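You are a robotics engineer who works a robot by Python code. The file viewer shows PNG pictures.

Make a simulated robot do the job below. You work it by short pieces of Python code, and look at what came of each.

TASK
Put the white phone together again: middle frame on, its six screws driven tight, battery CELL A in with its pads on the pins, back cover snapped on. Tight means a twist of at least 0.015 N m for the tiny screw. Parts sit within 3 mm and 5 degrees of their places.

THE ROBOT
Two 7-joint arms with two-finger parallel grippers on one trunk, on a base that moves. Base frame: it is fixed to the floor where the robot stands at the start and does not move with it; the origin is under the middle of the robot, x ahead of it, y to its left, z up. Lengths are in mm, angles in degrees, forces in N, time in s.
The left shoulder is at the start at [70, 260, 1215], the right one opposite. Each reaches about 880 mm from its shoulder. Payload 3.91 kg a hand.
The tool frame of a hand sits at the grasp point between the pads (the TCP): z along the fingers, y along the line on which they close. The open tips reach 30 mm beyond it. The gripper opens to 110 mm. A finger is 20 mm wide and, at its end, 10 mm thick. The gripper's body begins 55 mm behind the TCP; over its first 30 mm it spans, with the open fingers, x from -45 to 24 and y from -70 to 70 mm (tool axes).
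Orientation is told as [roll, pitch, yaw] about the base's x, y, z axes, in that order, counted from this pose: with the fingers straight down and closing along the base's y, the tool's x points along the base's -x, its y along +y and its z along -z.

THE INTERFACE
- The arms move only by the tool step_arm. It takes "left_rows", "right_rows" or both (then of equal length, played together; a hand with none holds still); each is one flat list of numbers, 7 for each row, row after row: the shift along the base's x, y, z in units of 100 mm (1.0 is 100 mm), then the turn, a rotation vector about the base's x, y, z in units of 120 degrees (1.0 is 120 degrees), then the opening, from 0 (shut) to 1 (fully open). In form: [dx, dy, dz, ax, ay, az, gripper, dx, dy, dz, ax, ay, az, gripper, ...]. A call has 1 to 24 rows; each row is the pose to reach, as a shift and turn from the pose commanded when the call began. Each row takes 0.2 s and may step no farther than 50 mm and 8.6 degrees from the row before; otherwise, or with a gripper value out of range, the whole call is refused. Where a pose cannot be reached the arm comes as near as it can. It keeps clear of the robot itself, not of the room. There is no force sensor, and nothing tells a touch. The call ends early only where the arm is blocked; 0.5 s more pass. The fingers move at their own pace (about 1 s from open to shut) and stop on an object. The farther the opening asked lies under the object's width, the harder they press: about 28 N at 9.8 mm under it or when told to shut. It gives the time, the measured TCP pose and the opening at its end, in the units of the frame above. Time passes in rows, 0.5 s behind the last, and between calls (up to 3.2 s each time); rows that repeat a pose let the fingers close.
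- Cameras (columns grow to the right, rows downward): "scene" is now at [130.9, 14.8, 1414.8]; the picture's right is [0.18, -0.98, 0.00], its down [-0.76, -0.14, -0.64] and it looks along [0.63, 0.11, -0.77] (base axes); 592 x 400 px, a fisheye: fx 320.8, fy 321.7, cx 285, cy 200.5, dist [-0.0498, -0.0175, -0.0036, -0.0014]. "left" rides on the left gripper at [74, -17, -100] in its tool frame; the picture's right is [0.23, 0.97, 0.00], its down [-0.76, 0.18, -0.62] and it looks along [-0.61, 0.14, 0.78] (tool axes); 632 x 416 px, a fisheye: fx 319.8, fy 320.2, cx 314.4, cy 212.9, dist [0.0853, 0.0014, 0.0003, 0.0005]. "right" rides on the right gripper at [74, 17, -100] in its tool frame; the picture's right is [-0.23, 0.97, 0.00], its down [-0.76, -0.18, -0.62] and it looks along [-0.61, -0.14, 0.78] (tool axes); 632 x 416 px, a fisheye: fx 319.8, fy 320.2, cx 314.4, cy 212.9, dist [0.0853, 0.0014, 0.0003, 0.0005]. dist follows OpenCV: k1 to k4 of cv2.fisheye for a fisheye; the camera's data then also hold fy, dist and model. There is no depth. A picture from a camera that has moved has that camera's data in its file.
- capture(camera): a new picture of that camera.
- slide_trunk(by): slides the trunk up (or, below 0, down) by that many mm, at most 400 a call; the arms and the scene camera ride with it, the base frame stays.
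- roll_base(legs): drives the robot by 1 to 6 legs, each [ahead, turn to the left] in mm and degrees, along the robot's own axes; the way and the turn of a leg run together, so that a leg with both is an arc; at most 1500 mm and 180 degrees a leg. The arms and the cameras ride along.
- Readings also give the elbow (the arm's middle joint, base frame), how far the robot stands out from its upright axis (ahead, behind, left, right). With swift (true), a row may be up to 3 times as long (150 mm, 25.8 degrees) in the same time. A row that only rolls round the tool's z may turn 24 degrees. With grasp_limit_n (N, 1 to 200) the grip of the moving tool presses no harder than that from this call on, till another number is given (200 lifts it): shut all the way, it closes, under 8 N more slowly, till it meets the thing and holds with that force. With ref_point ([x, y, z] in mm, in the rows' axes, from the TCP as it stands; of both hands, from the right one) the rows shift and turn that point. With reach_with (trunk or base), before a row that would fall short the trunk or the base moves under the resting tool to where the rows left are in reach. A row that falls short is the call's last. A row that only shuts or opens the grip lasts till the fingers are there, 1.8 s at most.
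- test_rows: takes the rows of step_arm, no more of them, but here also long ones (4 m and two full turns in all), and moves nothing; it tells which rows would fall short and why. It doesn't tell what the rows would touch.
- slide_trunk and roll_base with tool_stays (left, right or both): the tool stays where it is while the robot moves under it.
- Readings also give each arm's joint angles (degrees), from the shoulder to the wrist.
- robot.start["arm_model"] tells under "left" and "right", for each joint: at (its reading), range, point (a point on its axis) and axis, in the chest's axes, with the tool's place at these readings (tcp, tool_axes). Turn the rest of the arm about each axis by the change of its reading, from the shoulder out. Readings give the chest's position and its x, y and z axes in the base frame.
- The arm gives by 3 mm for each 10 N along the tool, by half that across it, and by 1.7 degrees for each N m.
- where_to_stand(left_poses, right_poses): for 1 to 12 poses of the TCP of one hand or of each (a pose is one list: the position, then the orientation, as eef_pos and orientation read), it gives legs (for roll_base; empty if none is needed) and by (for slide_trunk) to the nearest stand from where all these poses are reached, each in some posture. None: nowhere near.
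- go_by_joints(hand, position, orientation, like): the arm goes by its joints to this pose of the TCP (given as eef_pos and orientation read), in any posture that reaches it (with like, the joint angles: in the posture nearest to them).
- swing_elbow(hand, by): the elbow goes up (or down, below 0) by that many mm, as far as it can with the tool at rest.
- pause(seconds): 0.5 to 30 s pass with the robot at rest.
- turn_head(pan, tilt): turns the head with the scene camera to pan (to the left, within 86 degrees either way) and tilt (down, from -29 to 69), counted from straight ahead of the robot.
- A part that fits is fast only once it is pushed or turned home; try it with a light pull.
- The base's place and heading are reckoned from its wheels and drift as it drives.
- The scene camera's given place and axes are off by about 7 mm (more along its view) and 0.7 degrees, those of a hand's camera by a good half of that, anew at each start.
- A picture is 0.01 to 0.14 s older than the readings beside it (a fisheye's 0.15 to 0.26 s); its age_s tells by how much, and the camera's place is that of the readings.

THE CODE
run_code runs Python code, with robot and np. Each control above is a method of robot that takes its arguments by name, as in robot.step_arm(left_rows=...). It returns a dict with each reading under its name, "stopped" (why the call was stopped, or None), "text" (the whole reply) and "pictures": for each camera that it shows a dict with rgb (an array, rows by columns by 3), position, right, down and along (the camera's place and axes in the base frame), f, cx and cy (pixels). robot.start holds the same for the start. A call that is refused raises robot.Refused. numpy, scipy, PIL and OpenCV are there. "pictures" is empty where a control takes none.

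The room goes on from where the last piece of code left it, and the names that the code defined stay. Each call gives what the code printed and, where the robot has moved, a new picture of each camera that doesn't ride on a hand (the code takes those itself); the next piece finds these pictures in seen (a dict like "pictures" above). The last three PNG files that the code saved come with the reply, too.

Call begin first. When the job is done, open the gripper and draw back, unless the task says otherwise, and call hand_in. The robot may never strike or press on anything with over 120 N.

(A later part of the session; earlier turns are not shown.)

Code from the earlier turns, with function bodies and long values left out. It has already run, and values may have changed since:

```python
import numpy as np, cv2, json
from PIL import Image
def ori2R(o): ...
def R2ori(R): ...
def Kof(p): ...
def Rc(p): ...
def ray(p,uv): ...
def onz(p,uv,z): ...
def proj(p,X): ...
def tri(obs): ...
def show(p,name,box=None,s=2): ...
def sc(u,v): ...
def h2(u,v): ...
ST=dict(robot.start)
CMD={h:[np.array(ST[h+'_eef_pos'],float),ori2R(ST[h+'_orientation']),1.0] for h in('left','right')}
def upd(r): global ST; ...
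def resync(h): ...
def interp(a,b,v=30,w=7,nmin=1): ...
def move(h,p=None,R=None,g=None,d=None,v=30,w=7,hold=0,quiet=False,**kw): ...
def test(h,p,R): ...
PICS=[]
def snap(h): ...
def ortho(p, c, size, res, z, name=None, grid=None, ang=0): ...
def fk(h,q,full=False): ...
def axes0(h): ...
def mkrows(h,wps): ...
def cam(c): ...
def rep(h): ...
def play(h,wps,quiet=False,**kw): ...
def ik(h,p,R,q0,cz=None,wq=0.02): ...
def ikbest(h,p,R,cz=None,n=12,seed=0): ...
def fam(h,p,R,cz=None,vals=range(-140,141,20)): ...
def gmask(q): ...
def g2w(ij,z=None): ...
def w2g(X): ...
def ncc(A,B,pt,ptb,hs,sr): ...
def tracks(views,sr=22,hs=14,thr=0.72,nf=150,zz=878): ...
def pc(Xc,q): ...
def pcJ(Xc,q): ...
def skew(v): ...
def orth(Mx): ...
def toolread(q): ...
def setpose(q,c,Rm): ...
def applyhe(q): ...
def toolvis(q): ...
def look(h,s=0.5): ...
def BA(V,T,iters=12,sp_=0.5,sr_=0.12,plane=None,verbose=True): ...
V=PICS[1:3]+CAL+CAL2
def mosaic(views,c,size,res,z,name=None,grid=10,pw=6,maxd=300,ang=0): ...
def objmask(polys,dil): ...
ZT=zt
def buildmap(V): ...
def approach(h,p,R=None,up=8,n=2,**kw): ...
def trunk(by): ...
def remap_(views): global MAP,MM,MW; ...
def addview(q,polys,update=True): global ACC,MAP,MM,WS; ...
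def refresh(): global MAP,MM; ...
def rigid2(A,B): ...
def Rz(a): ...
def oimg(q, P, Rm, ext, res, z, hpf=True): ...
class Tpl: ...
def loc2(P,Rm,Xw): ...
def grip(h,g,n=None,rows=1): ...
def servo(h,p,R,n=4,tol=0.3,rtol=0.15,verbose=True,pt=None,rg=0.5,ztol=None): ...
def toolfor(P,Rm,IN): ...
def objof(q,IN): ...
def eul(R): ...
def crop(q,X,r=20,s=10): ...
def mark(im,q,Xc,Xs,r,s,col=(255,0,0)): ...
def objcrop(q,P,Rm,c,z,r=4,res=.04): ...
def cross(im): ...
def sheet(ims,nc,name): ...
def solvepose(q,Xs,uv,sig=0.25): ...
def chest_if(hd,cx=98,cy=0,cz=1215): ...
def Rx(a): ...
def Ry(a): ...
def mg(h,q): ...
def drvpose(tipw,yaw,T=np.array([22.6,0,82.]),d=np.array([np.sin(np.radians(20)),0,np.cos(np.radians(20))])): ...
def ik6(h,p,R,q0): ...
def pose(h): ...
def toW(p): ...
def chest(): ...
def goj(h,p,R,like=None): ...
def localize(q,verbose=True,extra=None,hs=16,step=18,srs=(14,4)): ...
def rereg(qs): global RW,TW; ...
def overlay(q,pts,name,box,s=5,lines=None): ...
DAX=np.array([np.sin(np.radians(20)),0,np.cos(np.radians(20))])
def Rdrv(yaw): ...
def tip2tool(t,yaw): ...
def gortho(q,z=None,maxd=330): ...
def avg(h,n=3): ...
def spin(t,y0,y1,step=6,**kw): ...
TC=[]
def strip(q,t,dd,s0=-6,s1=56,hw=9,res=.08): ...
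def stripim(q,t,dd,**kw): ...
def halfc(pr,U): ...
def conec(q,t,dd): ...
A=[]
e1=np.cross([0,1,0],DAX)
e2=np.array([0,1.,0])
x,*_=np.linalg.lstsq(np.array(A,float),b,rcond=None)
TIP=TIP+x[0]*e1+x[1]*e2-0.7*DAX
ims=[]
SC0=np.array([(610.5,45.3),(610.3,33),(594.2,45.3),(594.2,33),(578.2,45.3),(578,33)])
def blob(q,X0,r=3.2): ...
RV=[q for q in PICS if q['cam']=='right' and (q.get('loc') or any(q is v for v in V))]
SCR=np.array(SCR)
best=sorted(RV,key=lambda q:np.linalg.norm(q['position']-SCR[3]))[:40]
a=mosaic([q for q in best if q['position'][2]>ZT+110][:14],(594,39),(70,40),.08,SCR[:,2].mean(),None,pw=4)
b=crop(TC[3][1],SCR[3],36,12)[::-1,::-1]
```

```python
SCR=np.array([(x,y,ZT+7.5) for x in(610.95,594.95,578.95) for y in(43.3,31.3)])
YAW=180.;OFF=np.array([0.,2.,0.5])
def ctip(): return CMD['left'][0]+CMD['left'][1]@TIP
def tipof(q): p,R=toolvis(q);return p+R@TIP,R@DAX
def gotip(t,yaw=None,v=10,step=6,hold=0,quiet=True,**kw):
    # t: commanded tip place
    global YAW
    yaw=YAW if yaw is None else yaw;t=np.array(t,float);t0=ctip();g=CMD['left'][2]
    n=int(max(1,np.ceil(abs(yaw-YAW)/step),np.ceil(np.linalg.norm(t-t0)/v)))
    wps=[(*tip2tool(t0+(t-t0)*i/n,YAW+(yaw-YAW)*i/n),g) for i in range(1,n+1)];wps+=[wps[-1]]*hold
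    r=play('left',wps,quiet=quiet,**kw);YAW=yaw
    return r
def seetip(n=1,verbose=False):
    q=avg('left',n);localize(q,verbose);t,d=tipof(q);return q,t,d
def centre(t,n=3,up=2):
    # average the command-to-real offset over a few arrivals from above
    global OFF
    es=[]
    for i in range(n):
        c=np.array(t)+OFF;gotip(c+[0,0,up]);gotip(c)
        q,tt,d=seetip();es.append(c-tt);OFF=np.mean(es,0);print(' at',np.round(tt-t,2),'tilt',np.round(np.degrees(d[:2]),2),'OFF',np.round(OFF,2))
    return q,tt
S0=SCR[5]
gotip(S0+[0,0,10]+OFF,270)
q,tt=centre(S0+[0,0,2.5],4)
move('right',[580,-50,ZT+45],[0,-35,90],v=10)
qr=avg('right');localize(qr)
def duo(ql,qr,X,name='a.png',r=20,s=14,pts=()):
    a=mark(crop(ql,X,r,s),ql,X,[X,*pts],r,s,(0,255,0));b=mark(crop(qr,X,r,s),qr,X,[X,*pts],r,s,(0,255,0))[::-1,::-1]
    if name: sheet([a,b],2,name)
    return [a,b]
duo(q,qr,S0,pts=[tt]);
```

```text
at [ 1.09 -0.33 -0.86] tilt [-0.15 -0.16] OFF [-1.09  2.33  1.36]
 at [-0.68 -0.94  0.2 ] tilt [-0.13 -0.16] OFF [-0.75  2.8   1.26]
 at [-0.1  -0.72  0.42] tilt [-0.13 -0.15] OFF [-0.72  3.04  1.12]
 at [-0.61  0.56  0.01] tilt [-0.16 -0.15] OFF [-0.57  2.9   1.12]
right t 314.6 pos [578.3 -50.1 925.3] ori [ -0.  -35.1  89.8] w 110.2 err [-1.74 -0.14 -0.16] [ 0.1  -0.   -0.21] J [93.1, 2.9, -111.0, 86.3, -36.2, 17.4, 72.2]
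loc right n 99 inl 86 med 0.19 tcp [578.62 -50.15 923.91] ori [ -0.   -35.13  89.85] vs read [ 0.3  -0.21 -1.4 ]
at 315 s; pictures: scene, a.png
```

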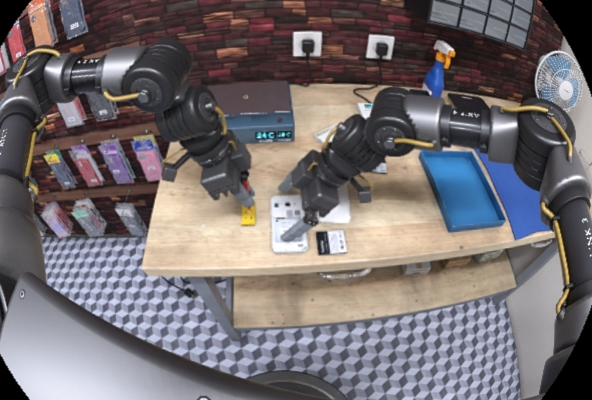

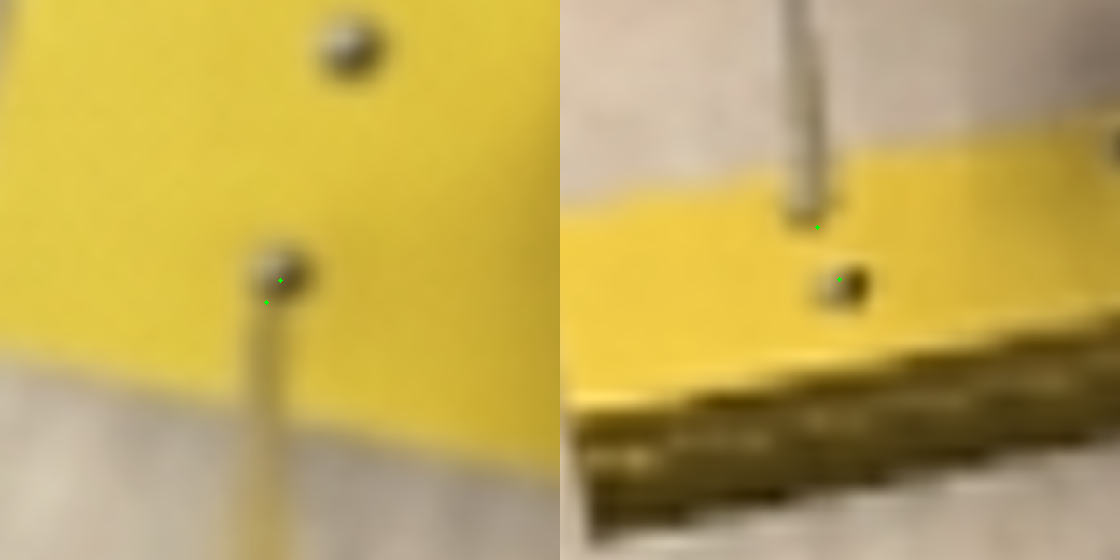

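```python
def slip(q):
    # how far the driver has shifted in the hand, seen by its own camera
    t,d=tipof(q);im,S_,U,n=strip(q,t,d);im=im.astype(float);red=im[...,0]-(im[...,1]+im[...,2])/2
    c,w=halfc(red[(S_>27)&(S_<31.5)].mean(0),U)
    pr=im[:,np.abs(U-c)<1.2,0].mean(1);m=(S_>28)&(S_<42);hi=np.median(pr[(S_>28)&(S_<30)]);lo=np.median(pr[(S_>40)&(S_<44)])
    e=28+np.sum(np.clip((pr[m]-lo)/(hi-lo),0,1))*.08
    return np.round([c,e],2)
print('slip ref',slip(q),[slip(a) for a,b in TC])
def report(X,n=2,obs=True,name='a.png'):
    q,tt,d=seetip(n);print('tip',np.round(tt-X,2),'cmd',np.round(ctip()-OFF-X,2),'tilt',np.round(np.degrees(d[:2]),2),'slip',slip(q),'w',ST['left_width'],'J7',ST['left_joint angles'][6])
    if obs:
        qr=avg('right',n);localize(qr,False);return duo(q,qr,X,name,pts=[tt])
ims=[]
gotip(S0+[0,0,.6]+OFF);ims+=report(S0)
gotip(S0+[0,0,-1.6]+OFF);ims+=report(S0)
sheet(ims,2,'a.png')
```

```text
slip ref [ 0.   33.28] [array([ 0.09, 33.63]), array([-0.03, 33.52]), array([-0.  , 33.45]), array([-0.04, 33.5 ])]
tip [-0.24  0.61  0.74] cmd [0.  0.  0.6] tilt [-0.14 -0.14] slip [ 0.02 33.33] w 11.1 J7 99.1
tip [-0.08  0.65 -0.43] cmd [ 0.   0.  -1.6] tilt [-0.12 -0.18] slip [ 0.03 33.33] w 11.1 J7 98.9
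at 318 s; pictures: scene, a.png
```

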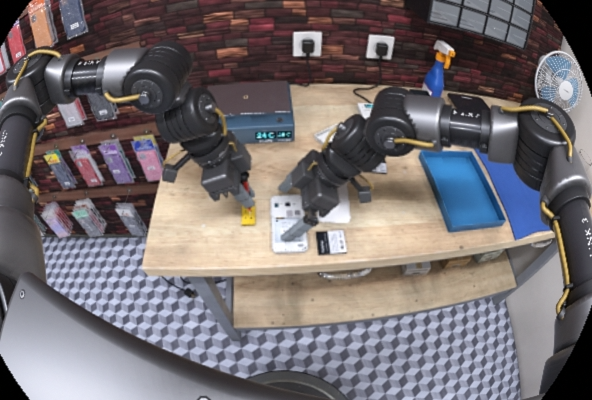

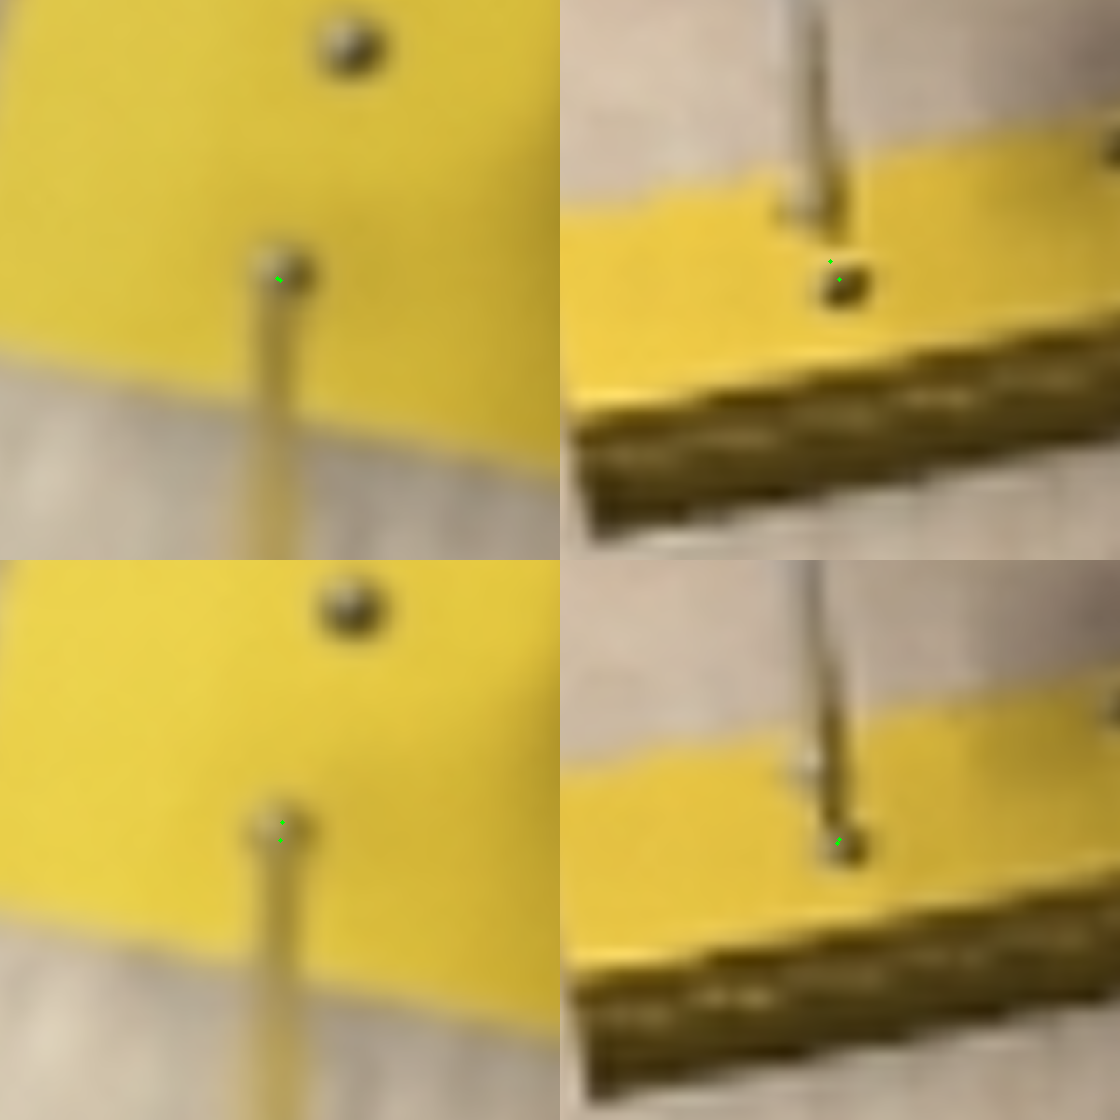

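```python
OFF[1]-=.45
ims=[]
gotip(S0+[0,0,2.5]+OFF,v=2);ims+=report(S0)
sheet(ims,2,'a.png')
```

```text
tip [-0.5   0.11  2.81] cmd [ 0.  -0.   2.5] tilt [-0.14 -0.15] slip [ 0.01 33.3 ] w 11.1 J7 99.4
at 320 s; pictures: scene, a.png
```

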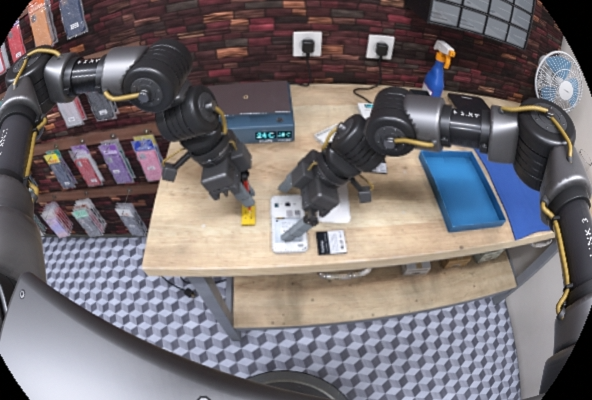

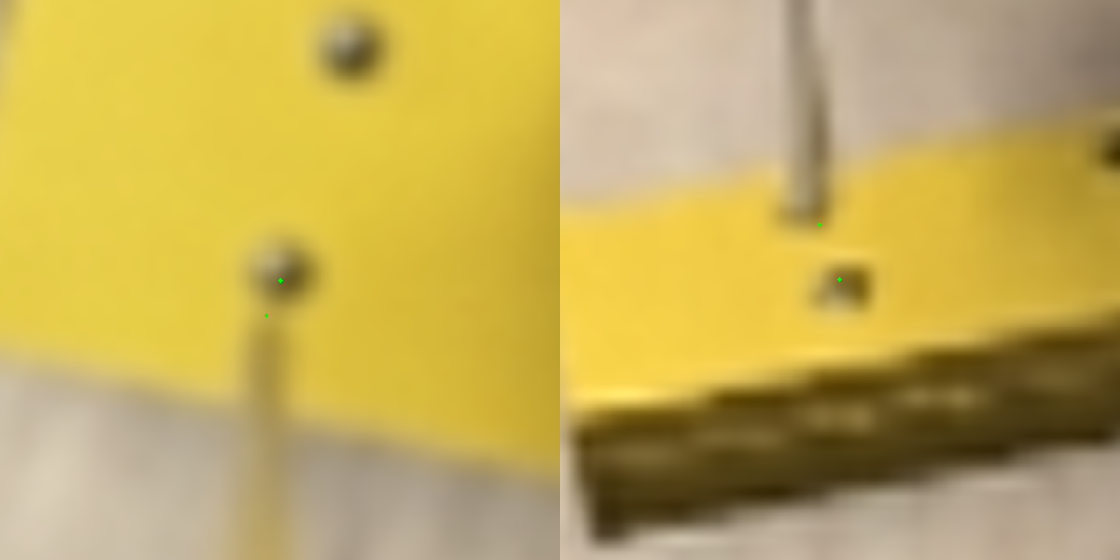

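```python
OFF[0]+=.25
ims=[]
gotip(S0+[0,0,.6]+OFF);report(S0,obs=False)
gotip(S0+[0,0,-1.8]+OFF);ims+=report(S0)
sheet(ims,2,'a.png')
```

```text
tip [-0.19  0.18  0.98] cmd [ 0.  -0.   0.6] tilt [-0.15 -0.15] slip [ 0.02 33.33] w 11.1 J7 99.2
tip [-0.05  0.15 -0.48] cmd [ 0.  -0.  -1.8] tilt [-0.11 -0.19] slip [ 0.   33.32] w 11.1 J7 98.9
at 322 s; pictures: scene, a.png
```

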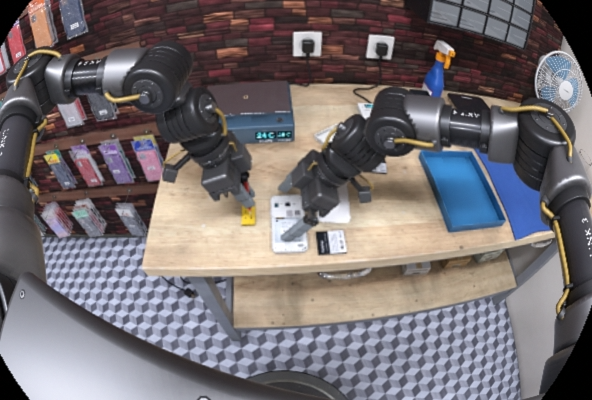

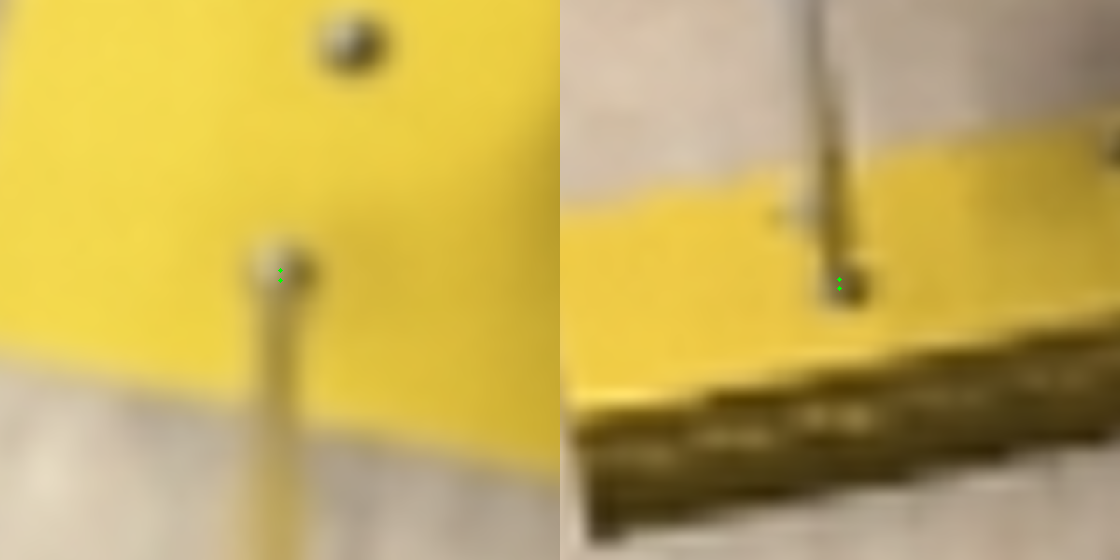

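```python
for y in (258,246,234,222):
    gotip(S0+[0,0,-1.8]+OFF,y,step=3);print(y,end=' ');report(S0,1,obs=False)
ims=report(S0)
```

```text
258 tip [-0.38 -0.31 -0.42] cmd [ 0.  -0.  -1.8] tilt [-0.11 -0.17] slip [-0.05 33.27] w 11.1 J7 85.4
246 tip [-0.68 -0.27 -0.36] cmd [ 0.  -0.  -1.8] tilt [-0.24 -0.37] slip [-0.05 33.3 ] w 11.1 J7 72.1
234 tip [-0.42 -0.09 -0.36] cmd [ 0.  -0.  -1.8] tilt [-0.21 -0.28] slip [-0.05 33.31] w 11.1 J7 59.0
222 tip [-0.27  0.48 -0.37] cmd [ 0.  -0.  -1.8] tilt [-0.1  -0.09] slip [-0.06 33.37] w 11.1 J7 46.0
tip [-0.27  0.47 -0.35] cmd [ 0.  -0.  -1.8] tilt [-0.12 -0.08] slip [-0.05 33.38] w 11.1 J7 46.0
at 330 s; pictures: scene, a.png
```

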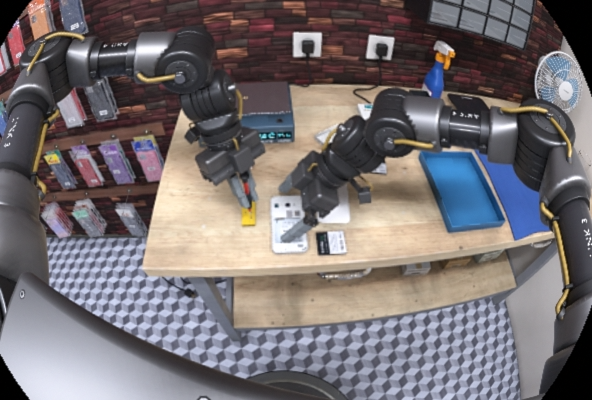

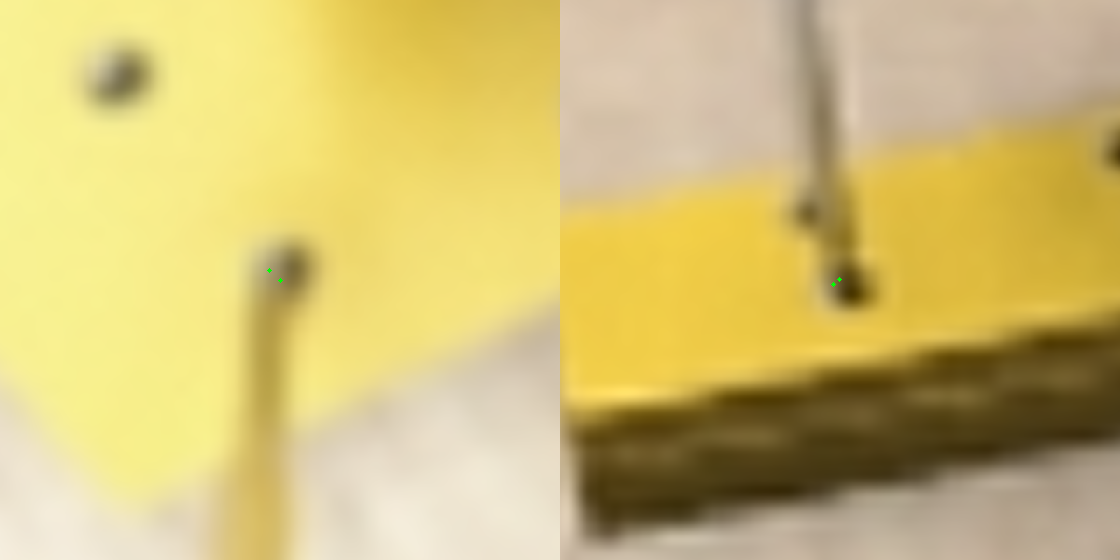

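```python
gotip(S0+[0,0,3]+OFF,v=2);ims=report(S0)
```

```text
tip [-0.09  0.11  3.41] cmd [ 0. -0.  3.] tilt [-0.08  0.  ] slip [-0.04 33.36] w 11.1 J7 46.4
at 332 s; pictures: scene, a.png
```

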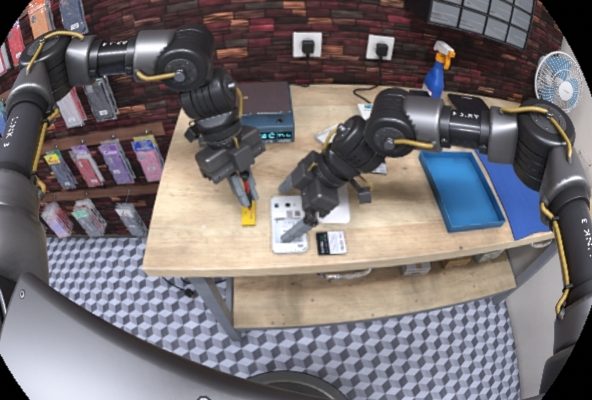

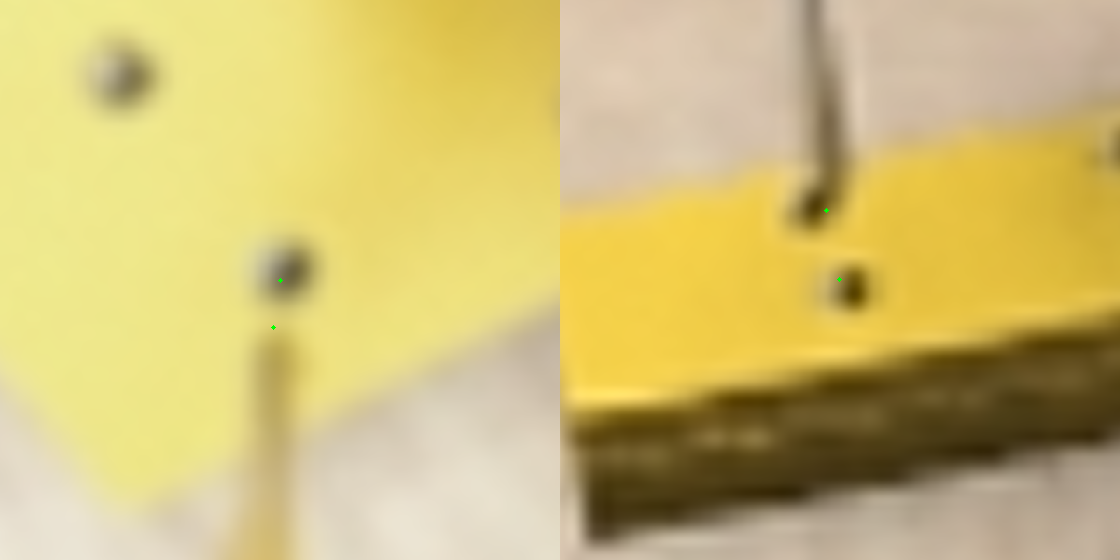

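```python
gotip(S0+[0,0,40]+OFF,v=15)
gotip([600,230,ZT+90],250,v=25)
move('right',[600,30,ZT+45],[0,-40,90],v=15)
move('right',[606,100,ZT+30],[0,-40,90],v=12)
qr=avg('right',4);localize(qr);show(qr,'a.png')
sheet([crop(qr,s_,14,14)[::-1,::-1] for s_ in SCR],3,'b.png')
```

```text
right t 337.8 pos [598.4  30.  924.7] ori [  0.  -39.8  90. ] w 110.2 err [-1.58  0.04 -0.76] [-0.2   0.   -0.01] J [89.0, -6.7, -108.1, 74.4, -34.8, 19.5, 71.6]
right t 339.5 pos [604.6 100.4 910.8] ori [  0.1 -39.8  90. ] w 110.2 err [-1.39  0.39  0.34] [-0.2   0.08  0.05] J [86.0, -17.7, -108.4, 62.0, -35.4, 20.7, 71.4]
loc right n 250 inl 217 med 0.15 tcp [604.93 100.5  909.59] ori [ -0.04 -39.93  90.  ] vs read [ 0.25  0.67 -1.36]
at 340 s; pictures: scene, a.png, b.png
```

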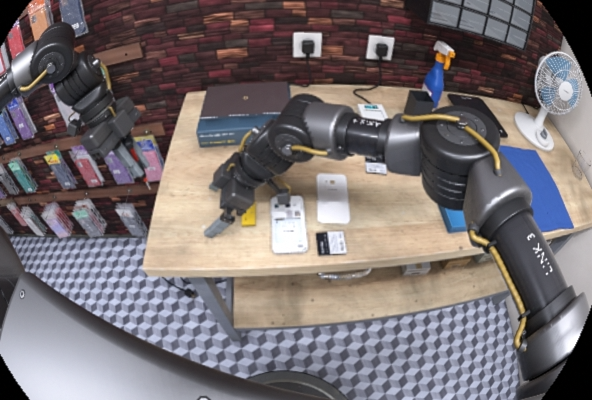

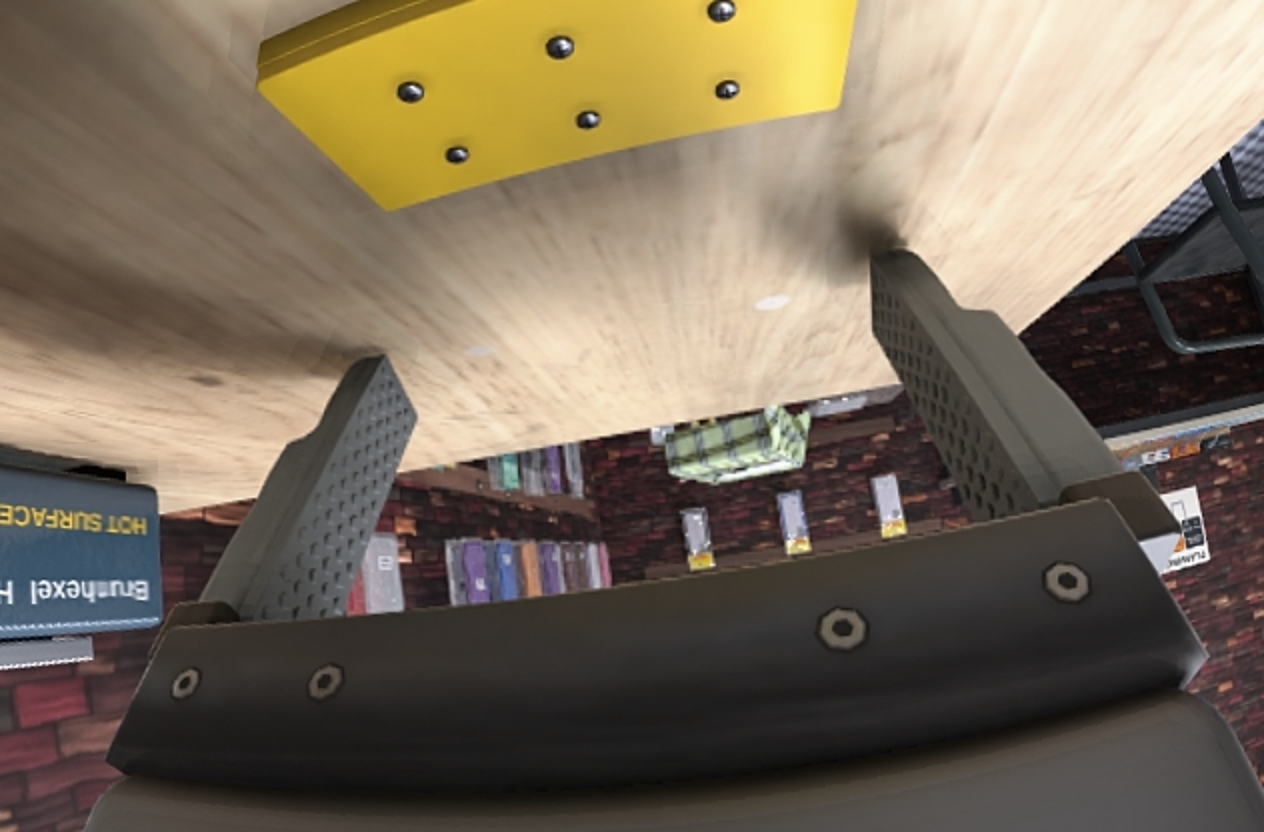

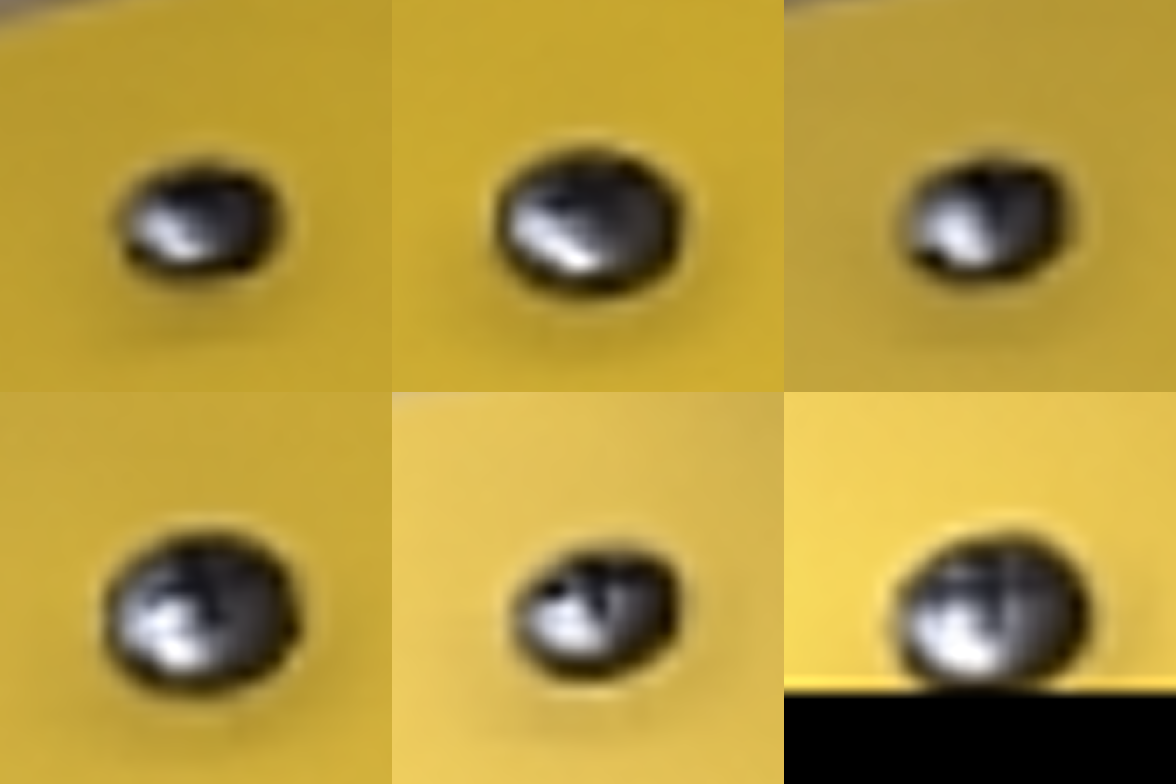

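```python
move('right',[600,20,ZT+60],[0,-40,90],v=15,quiet=True)
PARK=([590,-250,ZT+70],[0,-35,90])
move('right',*PARK,v=25)
gotip(S0+[0,0,40]+OFF,300,v=25);gotip(S0+[0,0,8]+OFF,330,v=10,quiet=False)
D=[]
for y in range(320,20,-20):
    r=gotip(S0+[0,0,8]+OFF,y,step=4);q,tt,d=seetip();D.append(np.r_[y,ctip()-tt,np.degrees(d[:2])]);print(np.round(D[-1],2),ST['left_joint angles'],q['ninl'])
    if r.get('bad'): break
D=np.array(D)
```

```text
right t 344.3 pos [ 587.7 -250.9  950.7] ori [  0.4 -35.3  89.7] w 110.2 err [-2.32 -0.86  0.24] [ 0.3   0.33 -0.08] J [97.7, 22.8, -116.4, 85.0, -38.9, 32.6, 54.8]
STOPPED None
['left hand out of reach, approached as far as the arm can: row 5 (row 5: joint 7 at its end (1 is at the shoulder); short by 5.0 mm and 5.0 degrees)']
left t 348.3 pos [574.4  36.1 985.3] ori [  0.2 -19.9 -35.6] w 11.1 err [0. 0. 0.] [0. 0. 0.] J [112.9, 29.2, -119.2, 133.7, -61.4, -16.9, 172.2]
[320.    -0.5    2.1    0.37   0.16  -0.51] [118.3, 27.2, -129.6, 133.7, -49.8, -17.9, 165.8] 324
[300.    -0.05   2.2    0.71   0.05  -0.28] [114.9, 34.9, -125.1, 131.5, -48.5, -12.7, 138.1] 283
[280.     0.29   1.99   0.55   0.    -0.26] [113.5, 38.7, -123.7, 127.6, -46.1, -4.3, 112.6] 220
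[260.     0.04   1.5    0.87  -0.1   -0.17] [113.0, 39.2, -124.2, 122.6, -44.5, 5.5, 89.5] 211
[240.     1.2    0.82  -0.22  -0.18  -0.13] [112.8, 37.5, -124.5, 117.4, -45.5, 15.2, 68.3] 215
[220.     0.74   1.7   -0.13  -0.28  -0.08] [111.7, 33.9, -123.9, 111.7, -49.1, 23.5, 47.0] 225
[200.     0.62   1.61   0.25  -0.45  -0.03] [112.5, 28.6, -126.3, 106.8, -51.4, 30.3, 26.9] 241
[180.     0.41   1.06   0.23  -0.15   0.3 ] [112.5, 23.2, -126.6, 103.1, -57.2, 34.2, 6.2] 262
[160.    -0.12   0.5    0.93  -0.23   0.21] [112.9, 18.0, -127.7, 100.6, -61.6, 35.8, -13.6] 289
[140.    -0.36   0.19   0.12   0.11   0.12] [113.3, 13.7, -127.5, 100.6, -66.1, 34.0, -31.8] 289
[120.    -0.89   0.64  -0.44  -0.07   0.06] [115.1, 9.4, -129.9, 102.3, -66.2, 31.5, -48.0] 292
[100.     0.48   0.65  -0.1   -0.1    0.03] [116.9, 6.3, -131.2, 106.3, -65.5, 26.6, -62.1] 258
[80.   -0.32  1.37 -0.2   0.16 -0.07] [117.0, 5.5, -129.4, 111.0, -67.4, 18.9, -76.3] 262
[60.   -0.05  1.83  0.32  0.13 -0.06] [118.4, 5.0, -129.7, 116.6, -66.1, 11.3, -89.8] 304
[40.   -0.75  1.34  0.2   0.18 -0.08] [119.4, 6.0, -129.8, 122.4, -64.7, 2.8, -104.5] 349
at 377 s; pictures: scene
```

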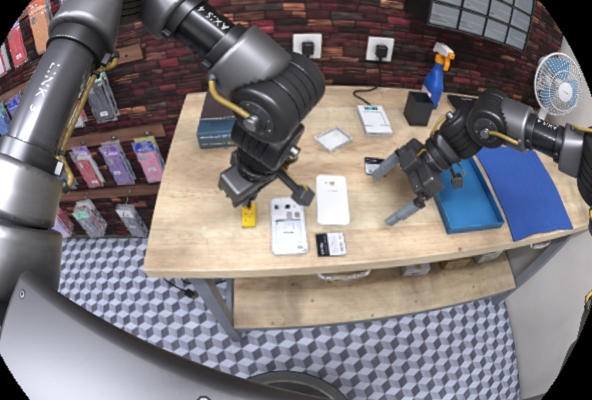

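```python
def harm(y): y=np.radians(np.atleast_1d(y));return np.c_[np.ones(len(y)),np.cos(y),np.sin(y),np.cos(2*y),np.sin(2*y)]
def fitoff(D):
    Hh=harm(D[:,0]);C=np.linalg.solve(Hh.T@Hh+np.diag([0,.3,.3,4,4]),Hh.T@D[:,1:4]);print(np.round(C.T,2),'res',np.std(Hh@C-D[:,1:4],0));return C
HC=fitoff(D);OFF=HC[0].copy()
def wob(y): return (harm(y)[0,1:]@HC[1:])
def ctip(): return CMD['left'][0]+CMD['left'][1]@TIP-wob(YAW)
def gotip(t,yaw=None,v=10,step=6,hold=0,quiet=True,**kw):
    global YAW
    yaw=YAW if yaw is None else yaw;t=np.array(t,float);t0=ctip();g=CMD['left'][2]
    n=int(max(1,np.ceil(abs(yaw-YAW)/step),np.ceil(np.linalg.norm(t-t0)/v)))
    wps=[]
    for i in range(1,n+1):
        y=YAW+(yaw-YAW)*i/n;wps.append((*tip2tool(t0+(t-t0)*i/n+wob(y),y),g))
    wps+=[wps[-1]]*hold
    r=play('left',wps,quiet=quiet,**kw);YAW=yaw
    if r.get('bad'): raise RuntimeError('left arm stopped')
    return r
gotip(S0+[0,0,8]+OFF,225,step=7)
q,tt=centre(S0+[0,0,1.5],3)
def touch(X,dz,tol=.3,tries=6,hover=1.2):
    global OFF
    for i in range(tries):
        gotip(X+[0,0,dz]+OFF);q,tt,d=seetip();e=tt-X;print(' touch',np.round(e,2))
        if np.hypot(*e[:2])<tol: return True
        OFF[:2]-=.3*e[:2];gotip(X+[0,0,hover]+OFF)
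    return False
touch(S0,-2.4)
```

```text
[[-0.05 -0.43 -0.33 -0.1   0.21]
 [ 1.43  0.6  -0.41  0.07  0.1 ]
 [ 0.27  0.14 -0.22  0.09 -0.08]] res [0.344 0.333 0.329]
 at [ 0.09  1.22 -0.79] tilt [-0.17  0.14] OFF [-0.14  0.21  1.06]
 at [ 0.42 -0.84  0.79] tilt [-0.17  0.11] OFF [-0.35  0.63  0.67]
 at [-0.2   0.18  0.34] tilt [-0.19  0.11] OFF [-0.29  0.57  0.56]
 touch [-0.14  0.1  -0.22]
at 389 s; pictures: scene
```

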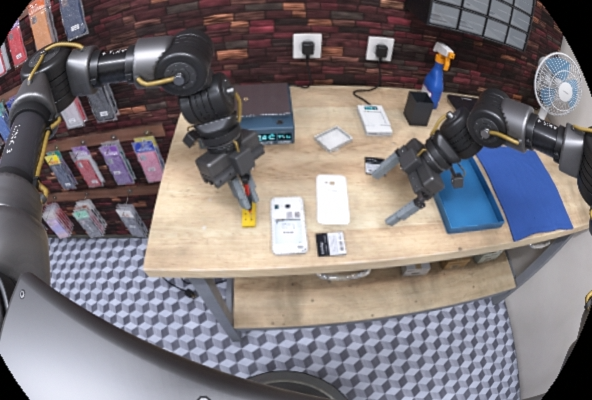

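```python
report(S0,1,obs=False)
for y in (215,205,195,185,175):
    gotip(S0+[0,0,-2.4]+OFF,y,step=2.5);print(y,end=' ');report(S0,1,obs=False)
q=PICS[-1];Image.fromarray(mark(crop(q,S0,24,14),q,S0,[S0,tipof(q)[0]],24,14,(0,255,0))).save('a.png')
```

```text
tip [-0.14  0.12 -0.22] cmd [ 0.   0.  -2.4] tilt [-0.19  0.11] slip [-0.06 32.99] w 11.1 J7 48.3
215 tip [-0.34 -0.64 -0.23] cmd [ 0.   0.  -2.4] tilt [-0.36  0.02] slip [-0.06 33.05] w 11.1 J7 37.9
205 tip [-0.43 -1.07 -0.2 ] cmd [ 0.   0.  -2.4] tilt [-0.07  0.25] slip [-0.04 32.92] w 11.1 J7 27.6
195 tip [-0.85 -0.98 -0.19] cmd [ 0.   0.  -2.4] tilt [-0.17 -0.07] slip [-0.06 32.97] w 11.1 J7 17.6
185 tip [-0.43 -0.66 -0.24] cmd [ 0.  -0.  -2.4] tilt [-0.35  0.15] slip [-0.07 32.92] w 11.1 J7 6.8
175 tip [-1.12 -0.79 -0.24] cmd [ 0.   0.  -2.4] tilt [-0.42  0.18] slip [-0.06 32.87] w 11.1 J7 -2.8
at 398 s; pictures: scene, a.png
```

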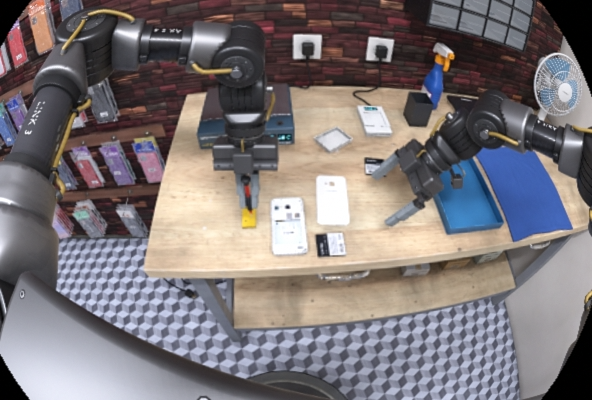

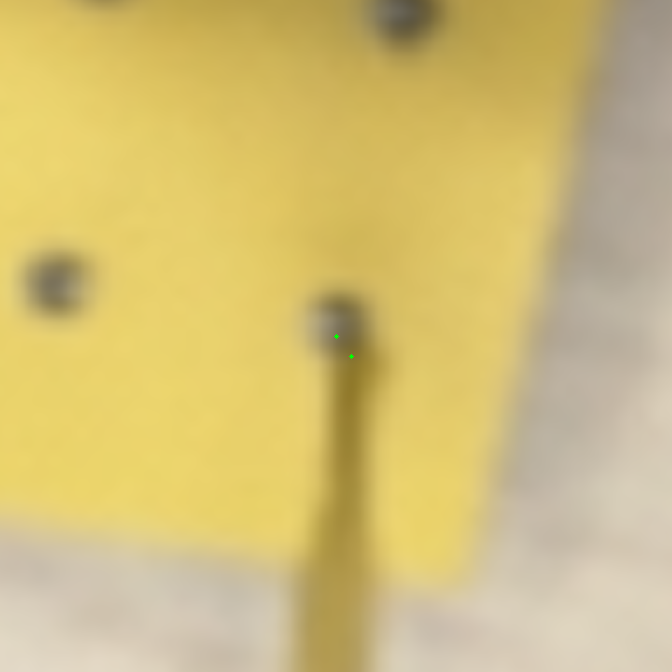

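```python
OFF[:2]=[.25,1.4]
gotip(S0+[0,0,1.5]+OFF)
gotip(S0+[0,0,-1.6]+OFF);report(S0,1,obs=False)
for y in (190,205,220,235,250,265,280):
    gotip(S0+[0,0,-1.6]+OFF,y,step=2.5);print(y,end=' ');report(S0,1,obs=False)
for y in (260,240,220,200,180):
    gotip(S0+[0,0,-1.6]+OFF,y,step=2.5);print(y,end=' ');report(S0,1,obs=False)
gotip(S0+[0,0,4]+OFF,v=1.5);report(S0,2,obs=False)
q=PICS[-1];Image.fromarray(mark(crop(q,S0,24,14),q,S0,[S0,tipof(q)[0]],24,14,(0,255,0))).save('a.png')
```

```text
tip [-0.74  0.22 -0.27] cmd [ 0.   0.  -1.6] tilt [-0.38  0.23] slip [-0.06 32.89] w 11.1 J7 -2.9
190 tip [-0.52  0.54 -0.25] cmd [ 0.   0.  -1.6] tilt [-0.54 -0.04] slip [-0.04 32.83] w 11.1 J7 11.8
205 tip [-0.09  0.44 -0.25] cmd [ 0.   0.  -1.6] tilt [-0.38  0.09] slip [-0.05 32.83] w 11.1 J7 27.0
220 tip [-0.13 -0.09 -0.27] cmd [ 0.   0.  -1.6] tilt [-0.44 -0.09] slip [-0.05 32.82] w 11.1 J7 42.8
235 tip [-0.3  -0.14 -0.3 ] cmd [ 0.   0.  -1.6] tilt [-0.12 -0.35] slip [-0.1  32.68] w 11.1 J7 58.8
250 tip [-0.17  0.25 -0.42] cmd [ 0.   0.  -1.6] tilt [-0.17 -0.2 ] slip [-0.09 32.67] w 11.1 J7 75.0
265 tip [-0.74  0.29 -1.41] cmd [ 0.   0.  -1.6] tilt [-0.35 -0.39] slip [-0.11 32.63] w 11.1 J7 91.7
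280 tip [-0.48 -0.66 -1.63] cmd [ 0.   0.  -1.6] tilt [-0.23 -0.47] slip [-0.09 32.57] w 11.1 J7 109.8
260 tip [ 0.12 -0.32 -1.42] cmd [ 0.   0.  -1.6] tilt [-0.37 -0.36] slip [-0.11 32.6 ] w 11.1 J7 86.1
240 tip [ 0.47 -0.61 -1.3 ] cmd [ 0.   0.  -1.6] tilt [-0.19 -0.13] slip [-0.13 32.64] w 11.1 J7 64.6
220 tip [-0.41 -0.17 -1.3 ] cmd [ 0.   0.  -1.6] tilt [-0.47 -0.12] slip [-0.13 32.6 ] w 11.1 J7 43.2
200 tip [ 0.14  0.73 -1.16] cmd [ 0.   0.  -1.6] tilt [-0.31  0.19] slip [-0.14 32.58] w 11.1 J7 22.2
180 tip [-0.24  0.2  -1.28] cmd [ 0.   0.  -1.6] tilt [-0.43  0.24] slip [-0.13 32.58] w 11.1 J7 1.9
tip [0.53 0.3  4.49] cmd [0. 0. 4.] tilt [-0.37  0.21] slip [-0.15 32.59] w 11.1 J7 1.9
at 429 s; pictures: scene, a.png
```

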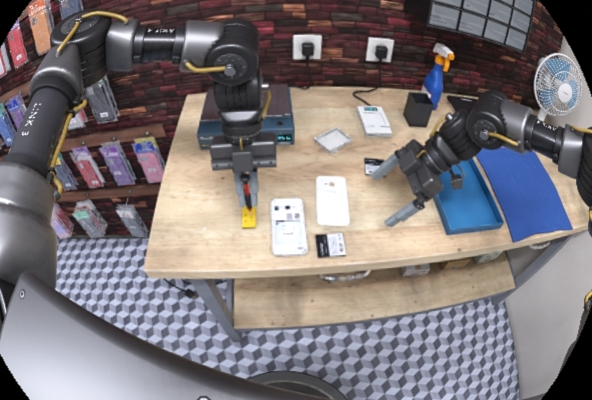

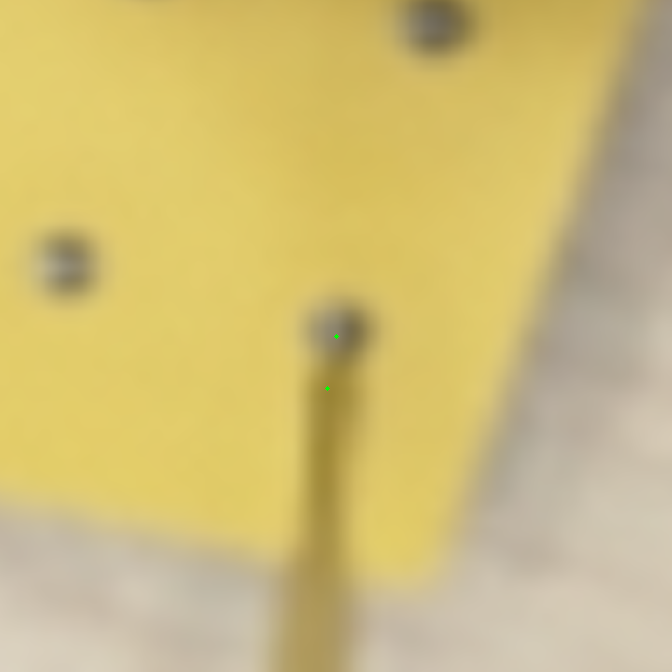

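```python
gotip(S0+[0,0,12]+OFF,v=3)
move('right',[580,-80,ZT+45],[0,-40,90],v=20,quiet=True)
ql,tt,d=seetip(3);qr=avg('right',3);localize(qr)
a=duo(ql,qr,S0+[0,0,6],None,r=26,s=14,pts=[tt,S0])
sheet(a+[stripim(qr,tt,d,s1=34,s0=-8,hw=6,res=.058),],3,'a.png')
```

```text
loc right n 53 inl 47 med 0.16 tcp [577.8  -79.86 924.09] ori [ -0.02 -39.94  90.06] vs read [ 0.2   0.26 -0.51]
at 433 s; pictures: scene
```

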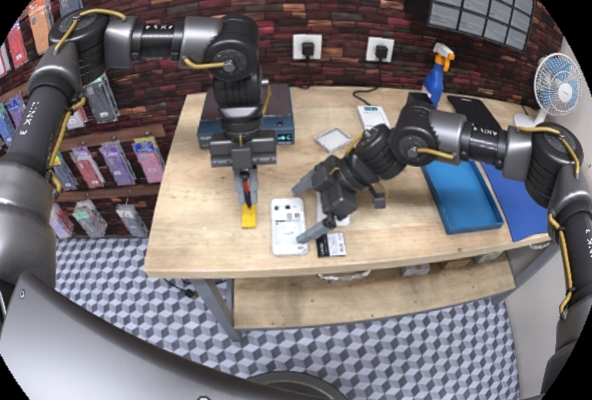

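```python
a=duo(ql,qr,S0+[0,0,6],None,r=26,s=12,pts=[tt,S0])
sheet(a+[stripim(qr,tt,d,s1=34,s0=-8,hw=6,res=.068),],3,'a.png')
```

```text
at 433 s; pictures: a.png
```

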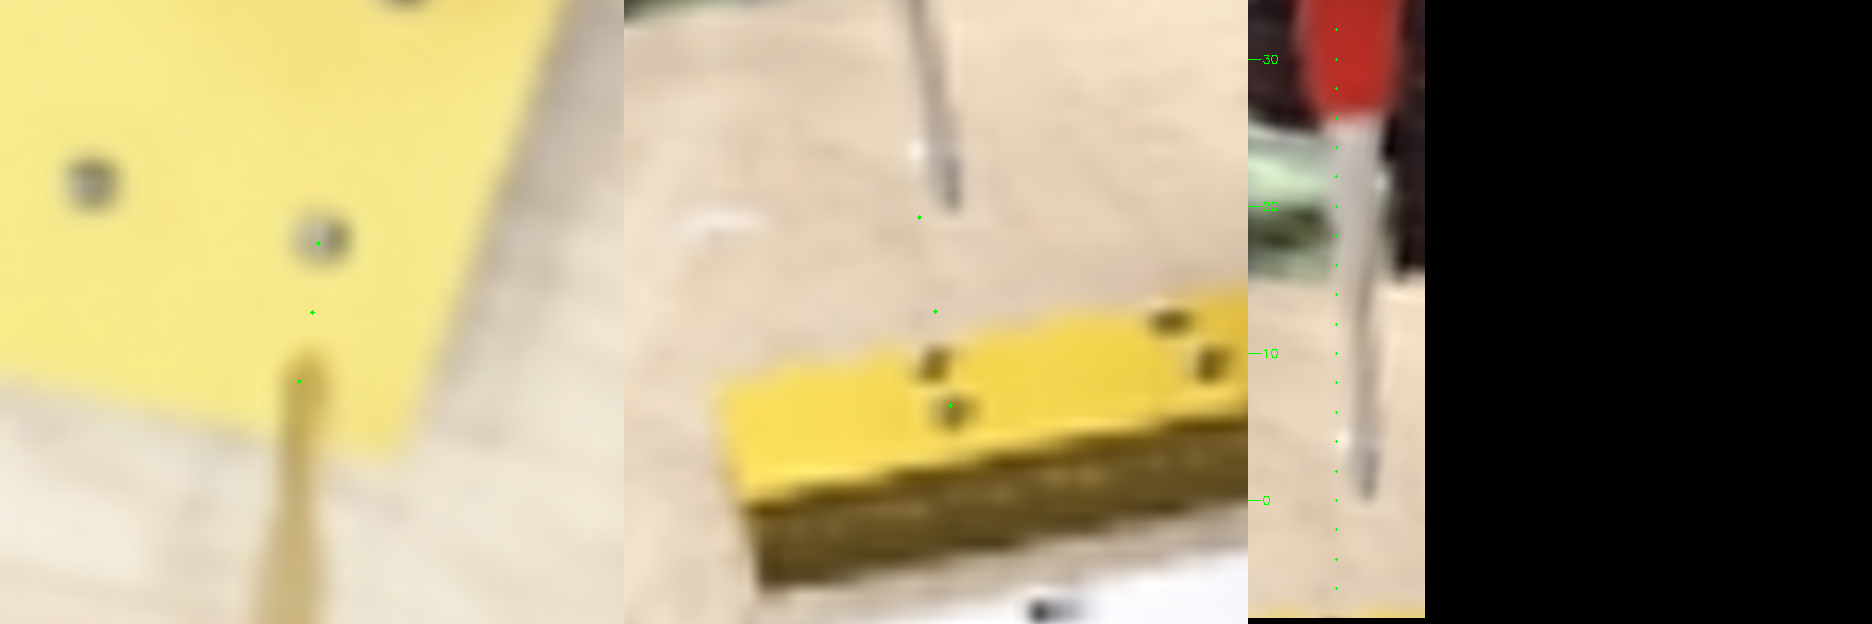

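```python
i0=TC[0][0]['id']
print([(q['id'],int(round(R2ori(toolvis(q)[1])[2]%360)),round(float(tipof(q)[0][2]-ZT),1),float(slip(q)[1])) for q in PICS[i0:] if q['cam']=='left'])
```

```text
[(155, 270, 17.8, 33.63), (157, 320, 17.1, 33.52), (159, 225, 17.4, 33.45), (161, 180, 17.4, 33.5), (163, 270, 9.1, 33.31), (164, 270, 10.2, 33.33), (165, 270, 10.4, 33.34), (166, 270, 10.0, 33.28), (168, 270, 8.2, 33.33), (170, 270, 7.1, 33.33), (172, 270, 10.3, 33.3), (174, 270, 8.5, 33.33), (175, 270, 7.0, 33.32), (177, 258, 7.1, 33.27), (178, 246, 7.1, 33.3), (179, 234, 7.1, 33.31), (180, 222, 7.1, 33.37), (181, 222, 7.1, 33.38), (183, 222, 10.9, 33.36), (186, 320, 16.2, 33.09), (187, 300, 15.9, 33.08), (188, 280, 16.1, 33.17), (189, 260, 15.7, 33.15), (190, 240, 16.8, 33.12), (191, 220, 16.8, 33.17), (192, 200, 16.4, 33.23), (193, 180, 16.4, 33.18), (194, 160, 15.7, 33.2), (195, 140, 16.5, 33.16), (196, 120, 17.1, 33.12), (197, 100, 16.7, 33.1), (198, 80, 16.8, 33.05), (199, 60, 16.3, 32.94), (200, 40, 16.4, 33.0), (201, 225, 8.2, 32.97), (202, 225, 9.8, 32.98), (203, 225, 9.3, 32.98), (204, 225, 7.3, 32.98), (205, 225, 7.3, 32.99), (206, 215, 7.3, 33.05), (207, 205, 7.3, 32.92), (208, 195, 7.3, 32.97), (209, 185, 7.3, 32.92), (210, 175, 7.3, 32.87), (211, 175, 7.2, 32.89), (212, 190, 7.2, 32.83), (213, 205, 7.2, 32.83), (214, 220, 7.2, 32.82), (215, 235, 7.2, 32.68), (216, 250, 7.1, 32.67), (217, 265, 6.1, 32.63), (218, 280, 5.9, 32.57), (219, 260, 6.1, 32.6), (220, 240, 6.2, 32.64), (221, 220, 6.2, 32.6), (222, 200, 6.3, 32.58), (223, 180, 6.2, 32.58), (224, 180, 12.0, 32.59), (225, 180, 19.4, 32.63)]
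at 433 s; pictures: none, as the robot has not moved
```

```python
def meas(ql,qr):
    t,d=tipof(ql);c,w,n=conec(qr,t,d);p_,R_=toolvis(ql);nt=R_.T@n;e1=np.cross([0,1,0],DAX)
    return c/(nt@e1),nt@e1
def creep(label):
    ql,tt,d=seetip(2);qr=avg('right',2);localize(qr,False);print(label,ST['time'],np.round(meas(ql,qr),3),slip(ql),ST['left_width']);return ql,qr
creep('now')
for i in range(2):
    upd(robot.pause(seconds=20));creep('rest')
for i in range(2):
    for k in range(2): gotip(S0+[0,0,12]+OFF,260,step=6);gotip(S0+[0,0,12]+OFF,180,step=6)
    creep('spin')
```

```text
now 434.4 [0.99  0.996] [-0.15 32.63] 11.1
rest 455.5 [0.98  0.996] [-0.15 32.62] 11.1
rest 476.5 [1.021 0.996] [-0.15 32.62] 11.1
spin 490.5 [0.872 0.996] [-0.17 32.43] 11.1
spin 504.8 [1.181 0.996] [-0.19 32.11] 11.1
at 505 s; pictures: scene
```

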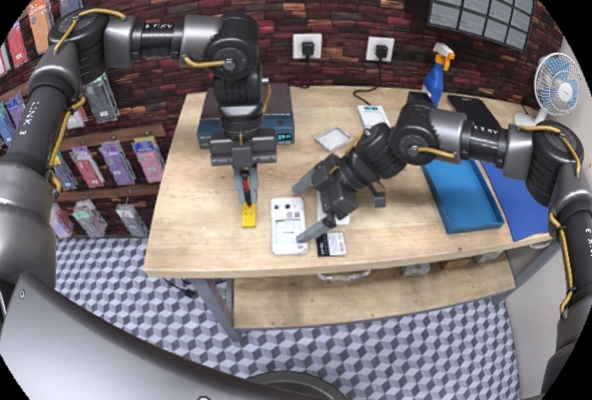

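```python
ql,qr=creep('x');t,d=tipof(ql)
a=stripim(qr,t,d,s1=44,s0=-6,hw=8,res=.06);b=stripim(ql,t,d,s1=100,s0=-6,hw=12,res=.127)
move('right',[590,-90,ZT+105],[0,-62,90],v=12,quiet=True)
q2=avg('right',3)
c=stripim(q2,t,d,s1=135,s0=-6,hw=40,res=.169)
sheet([a,b,c],3,'a.png');show(q2,'b.png')
```

```text
x 505.9 [1.194 0.996] [-0.2  32.13] 11.1
at 508 s; pictures: scene, a.png, b.png
```

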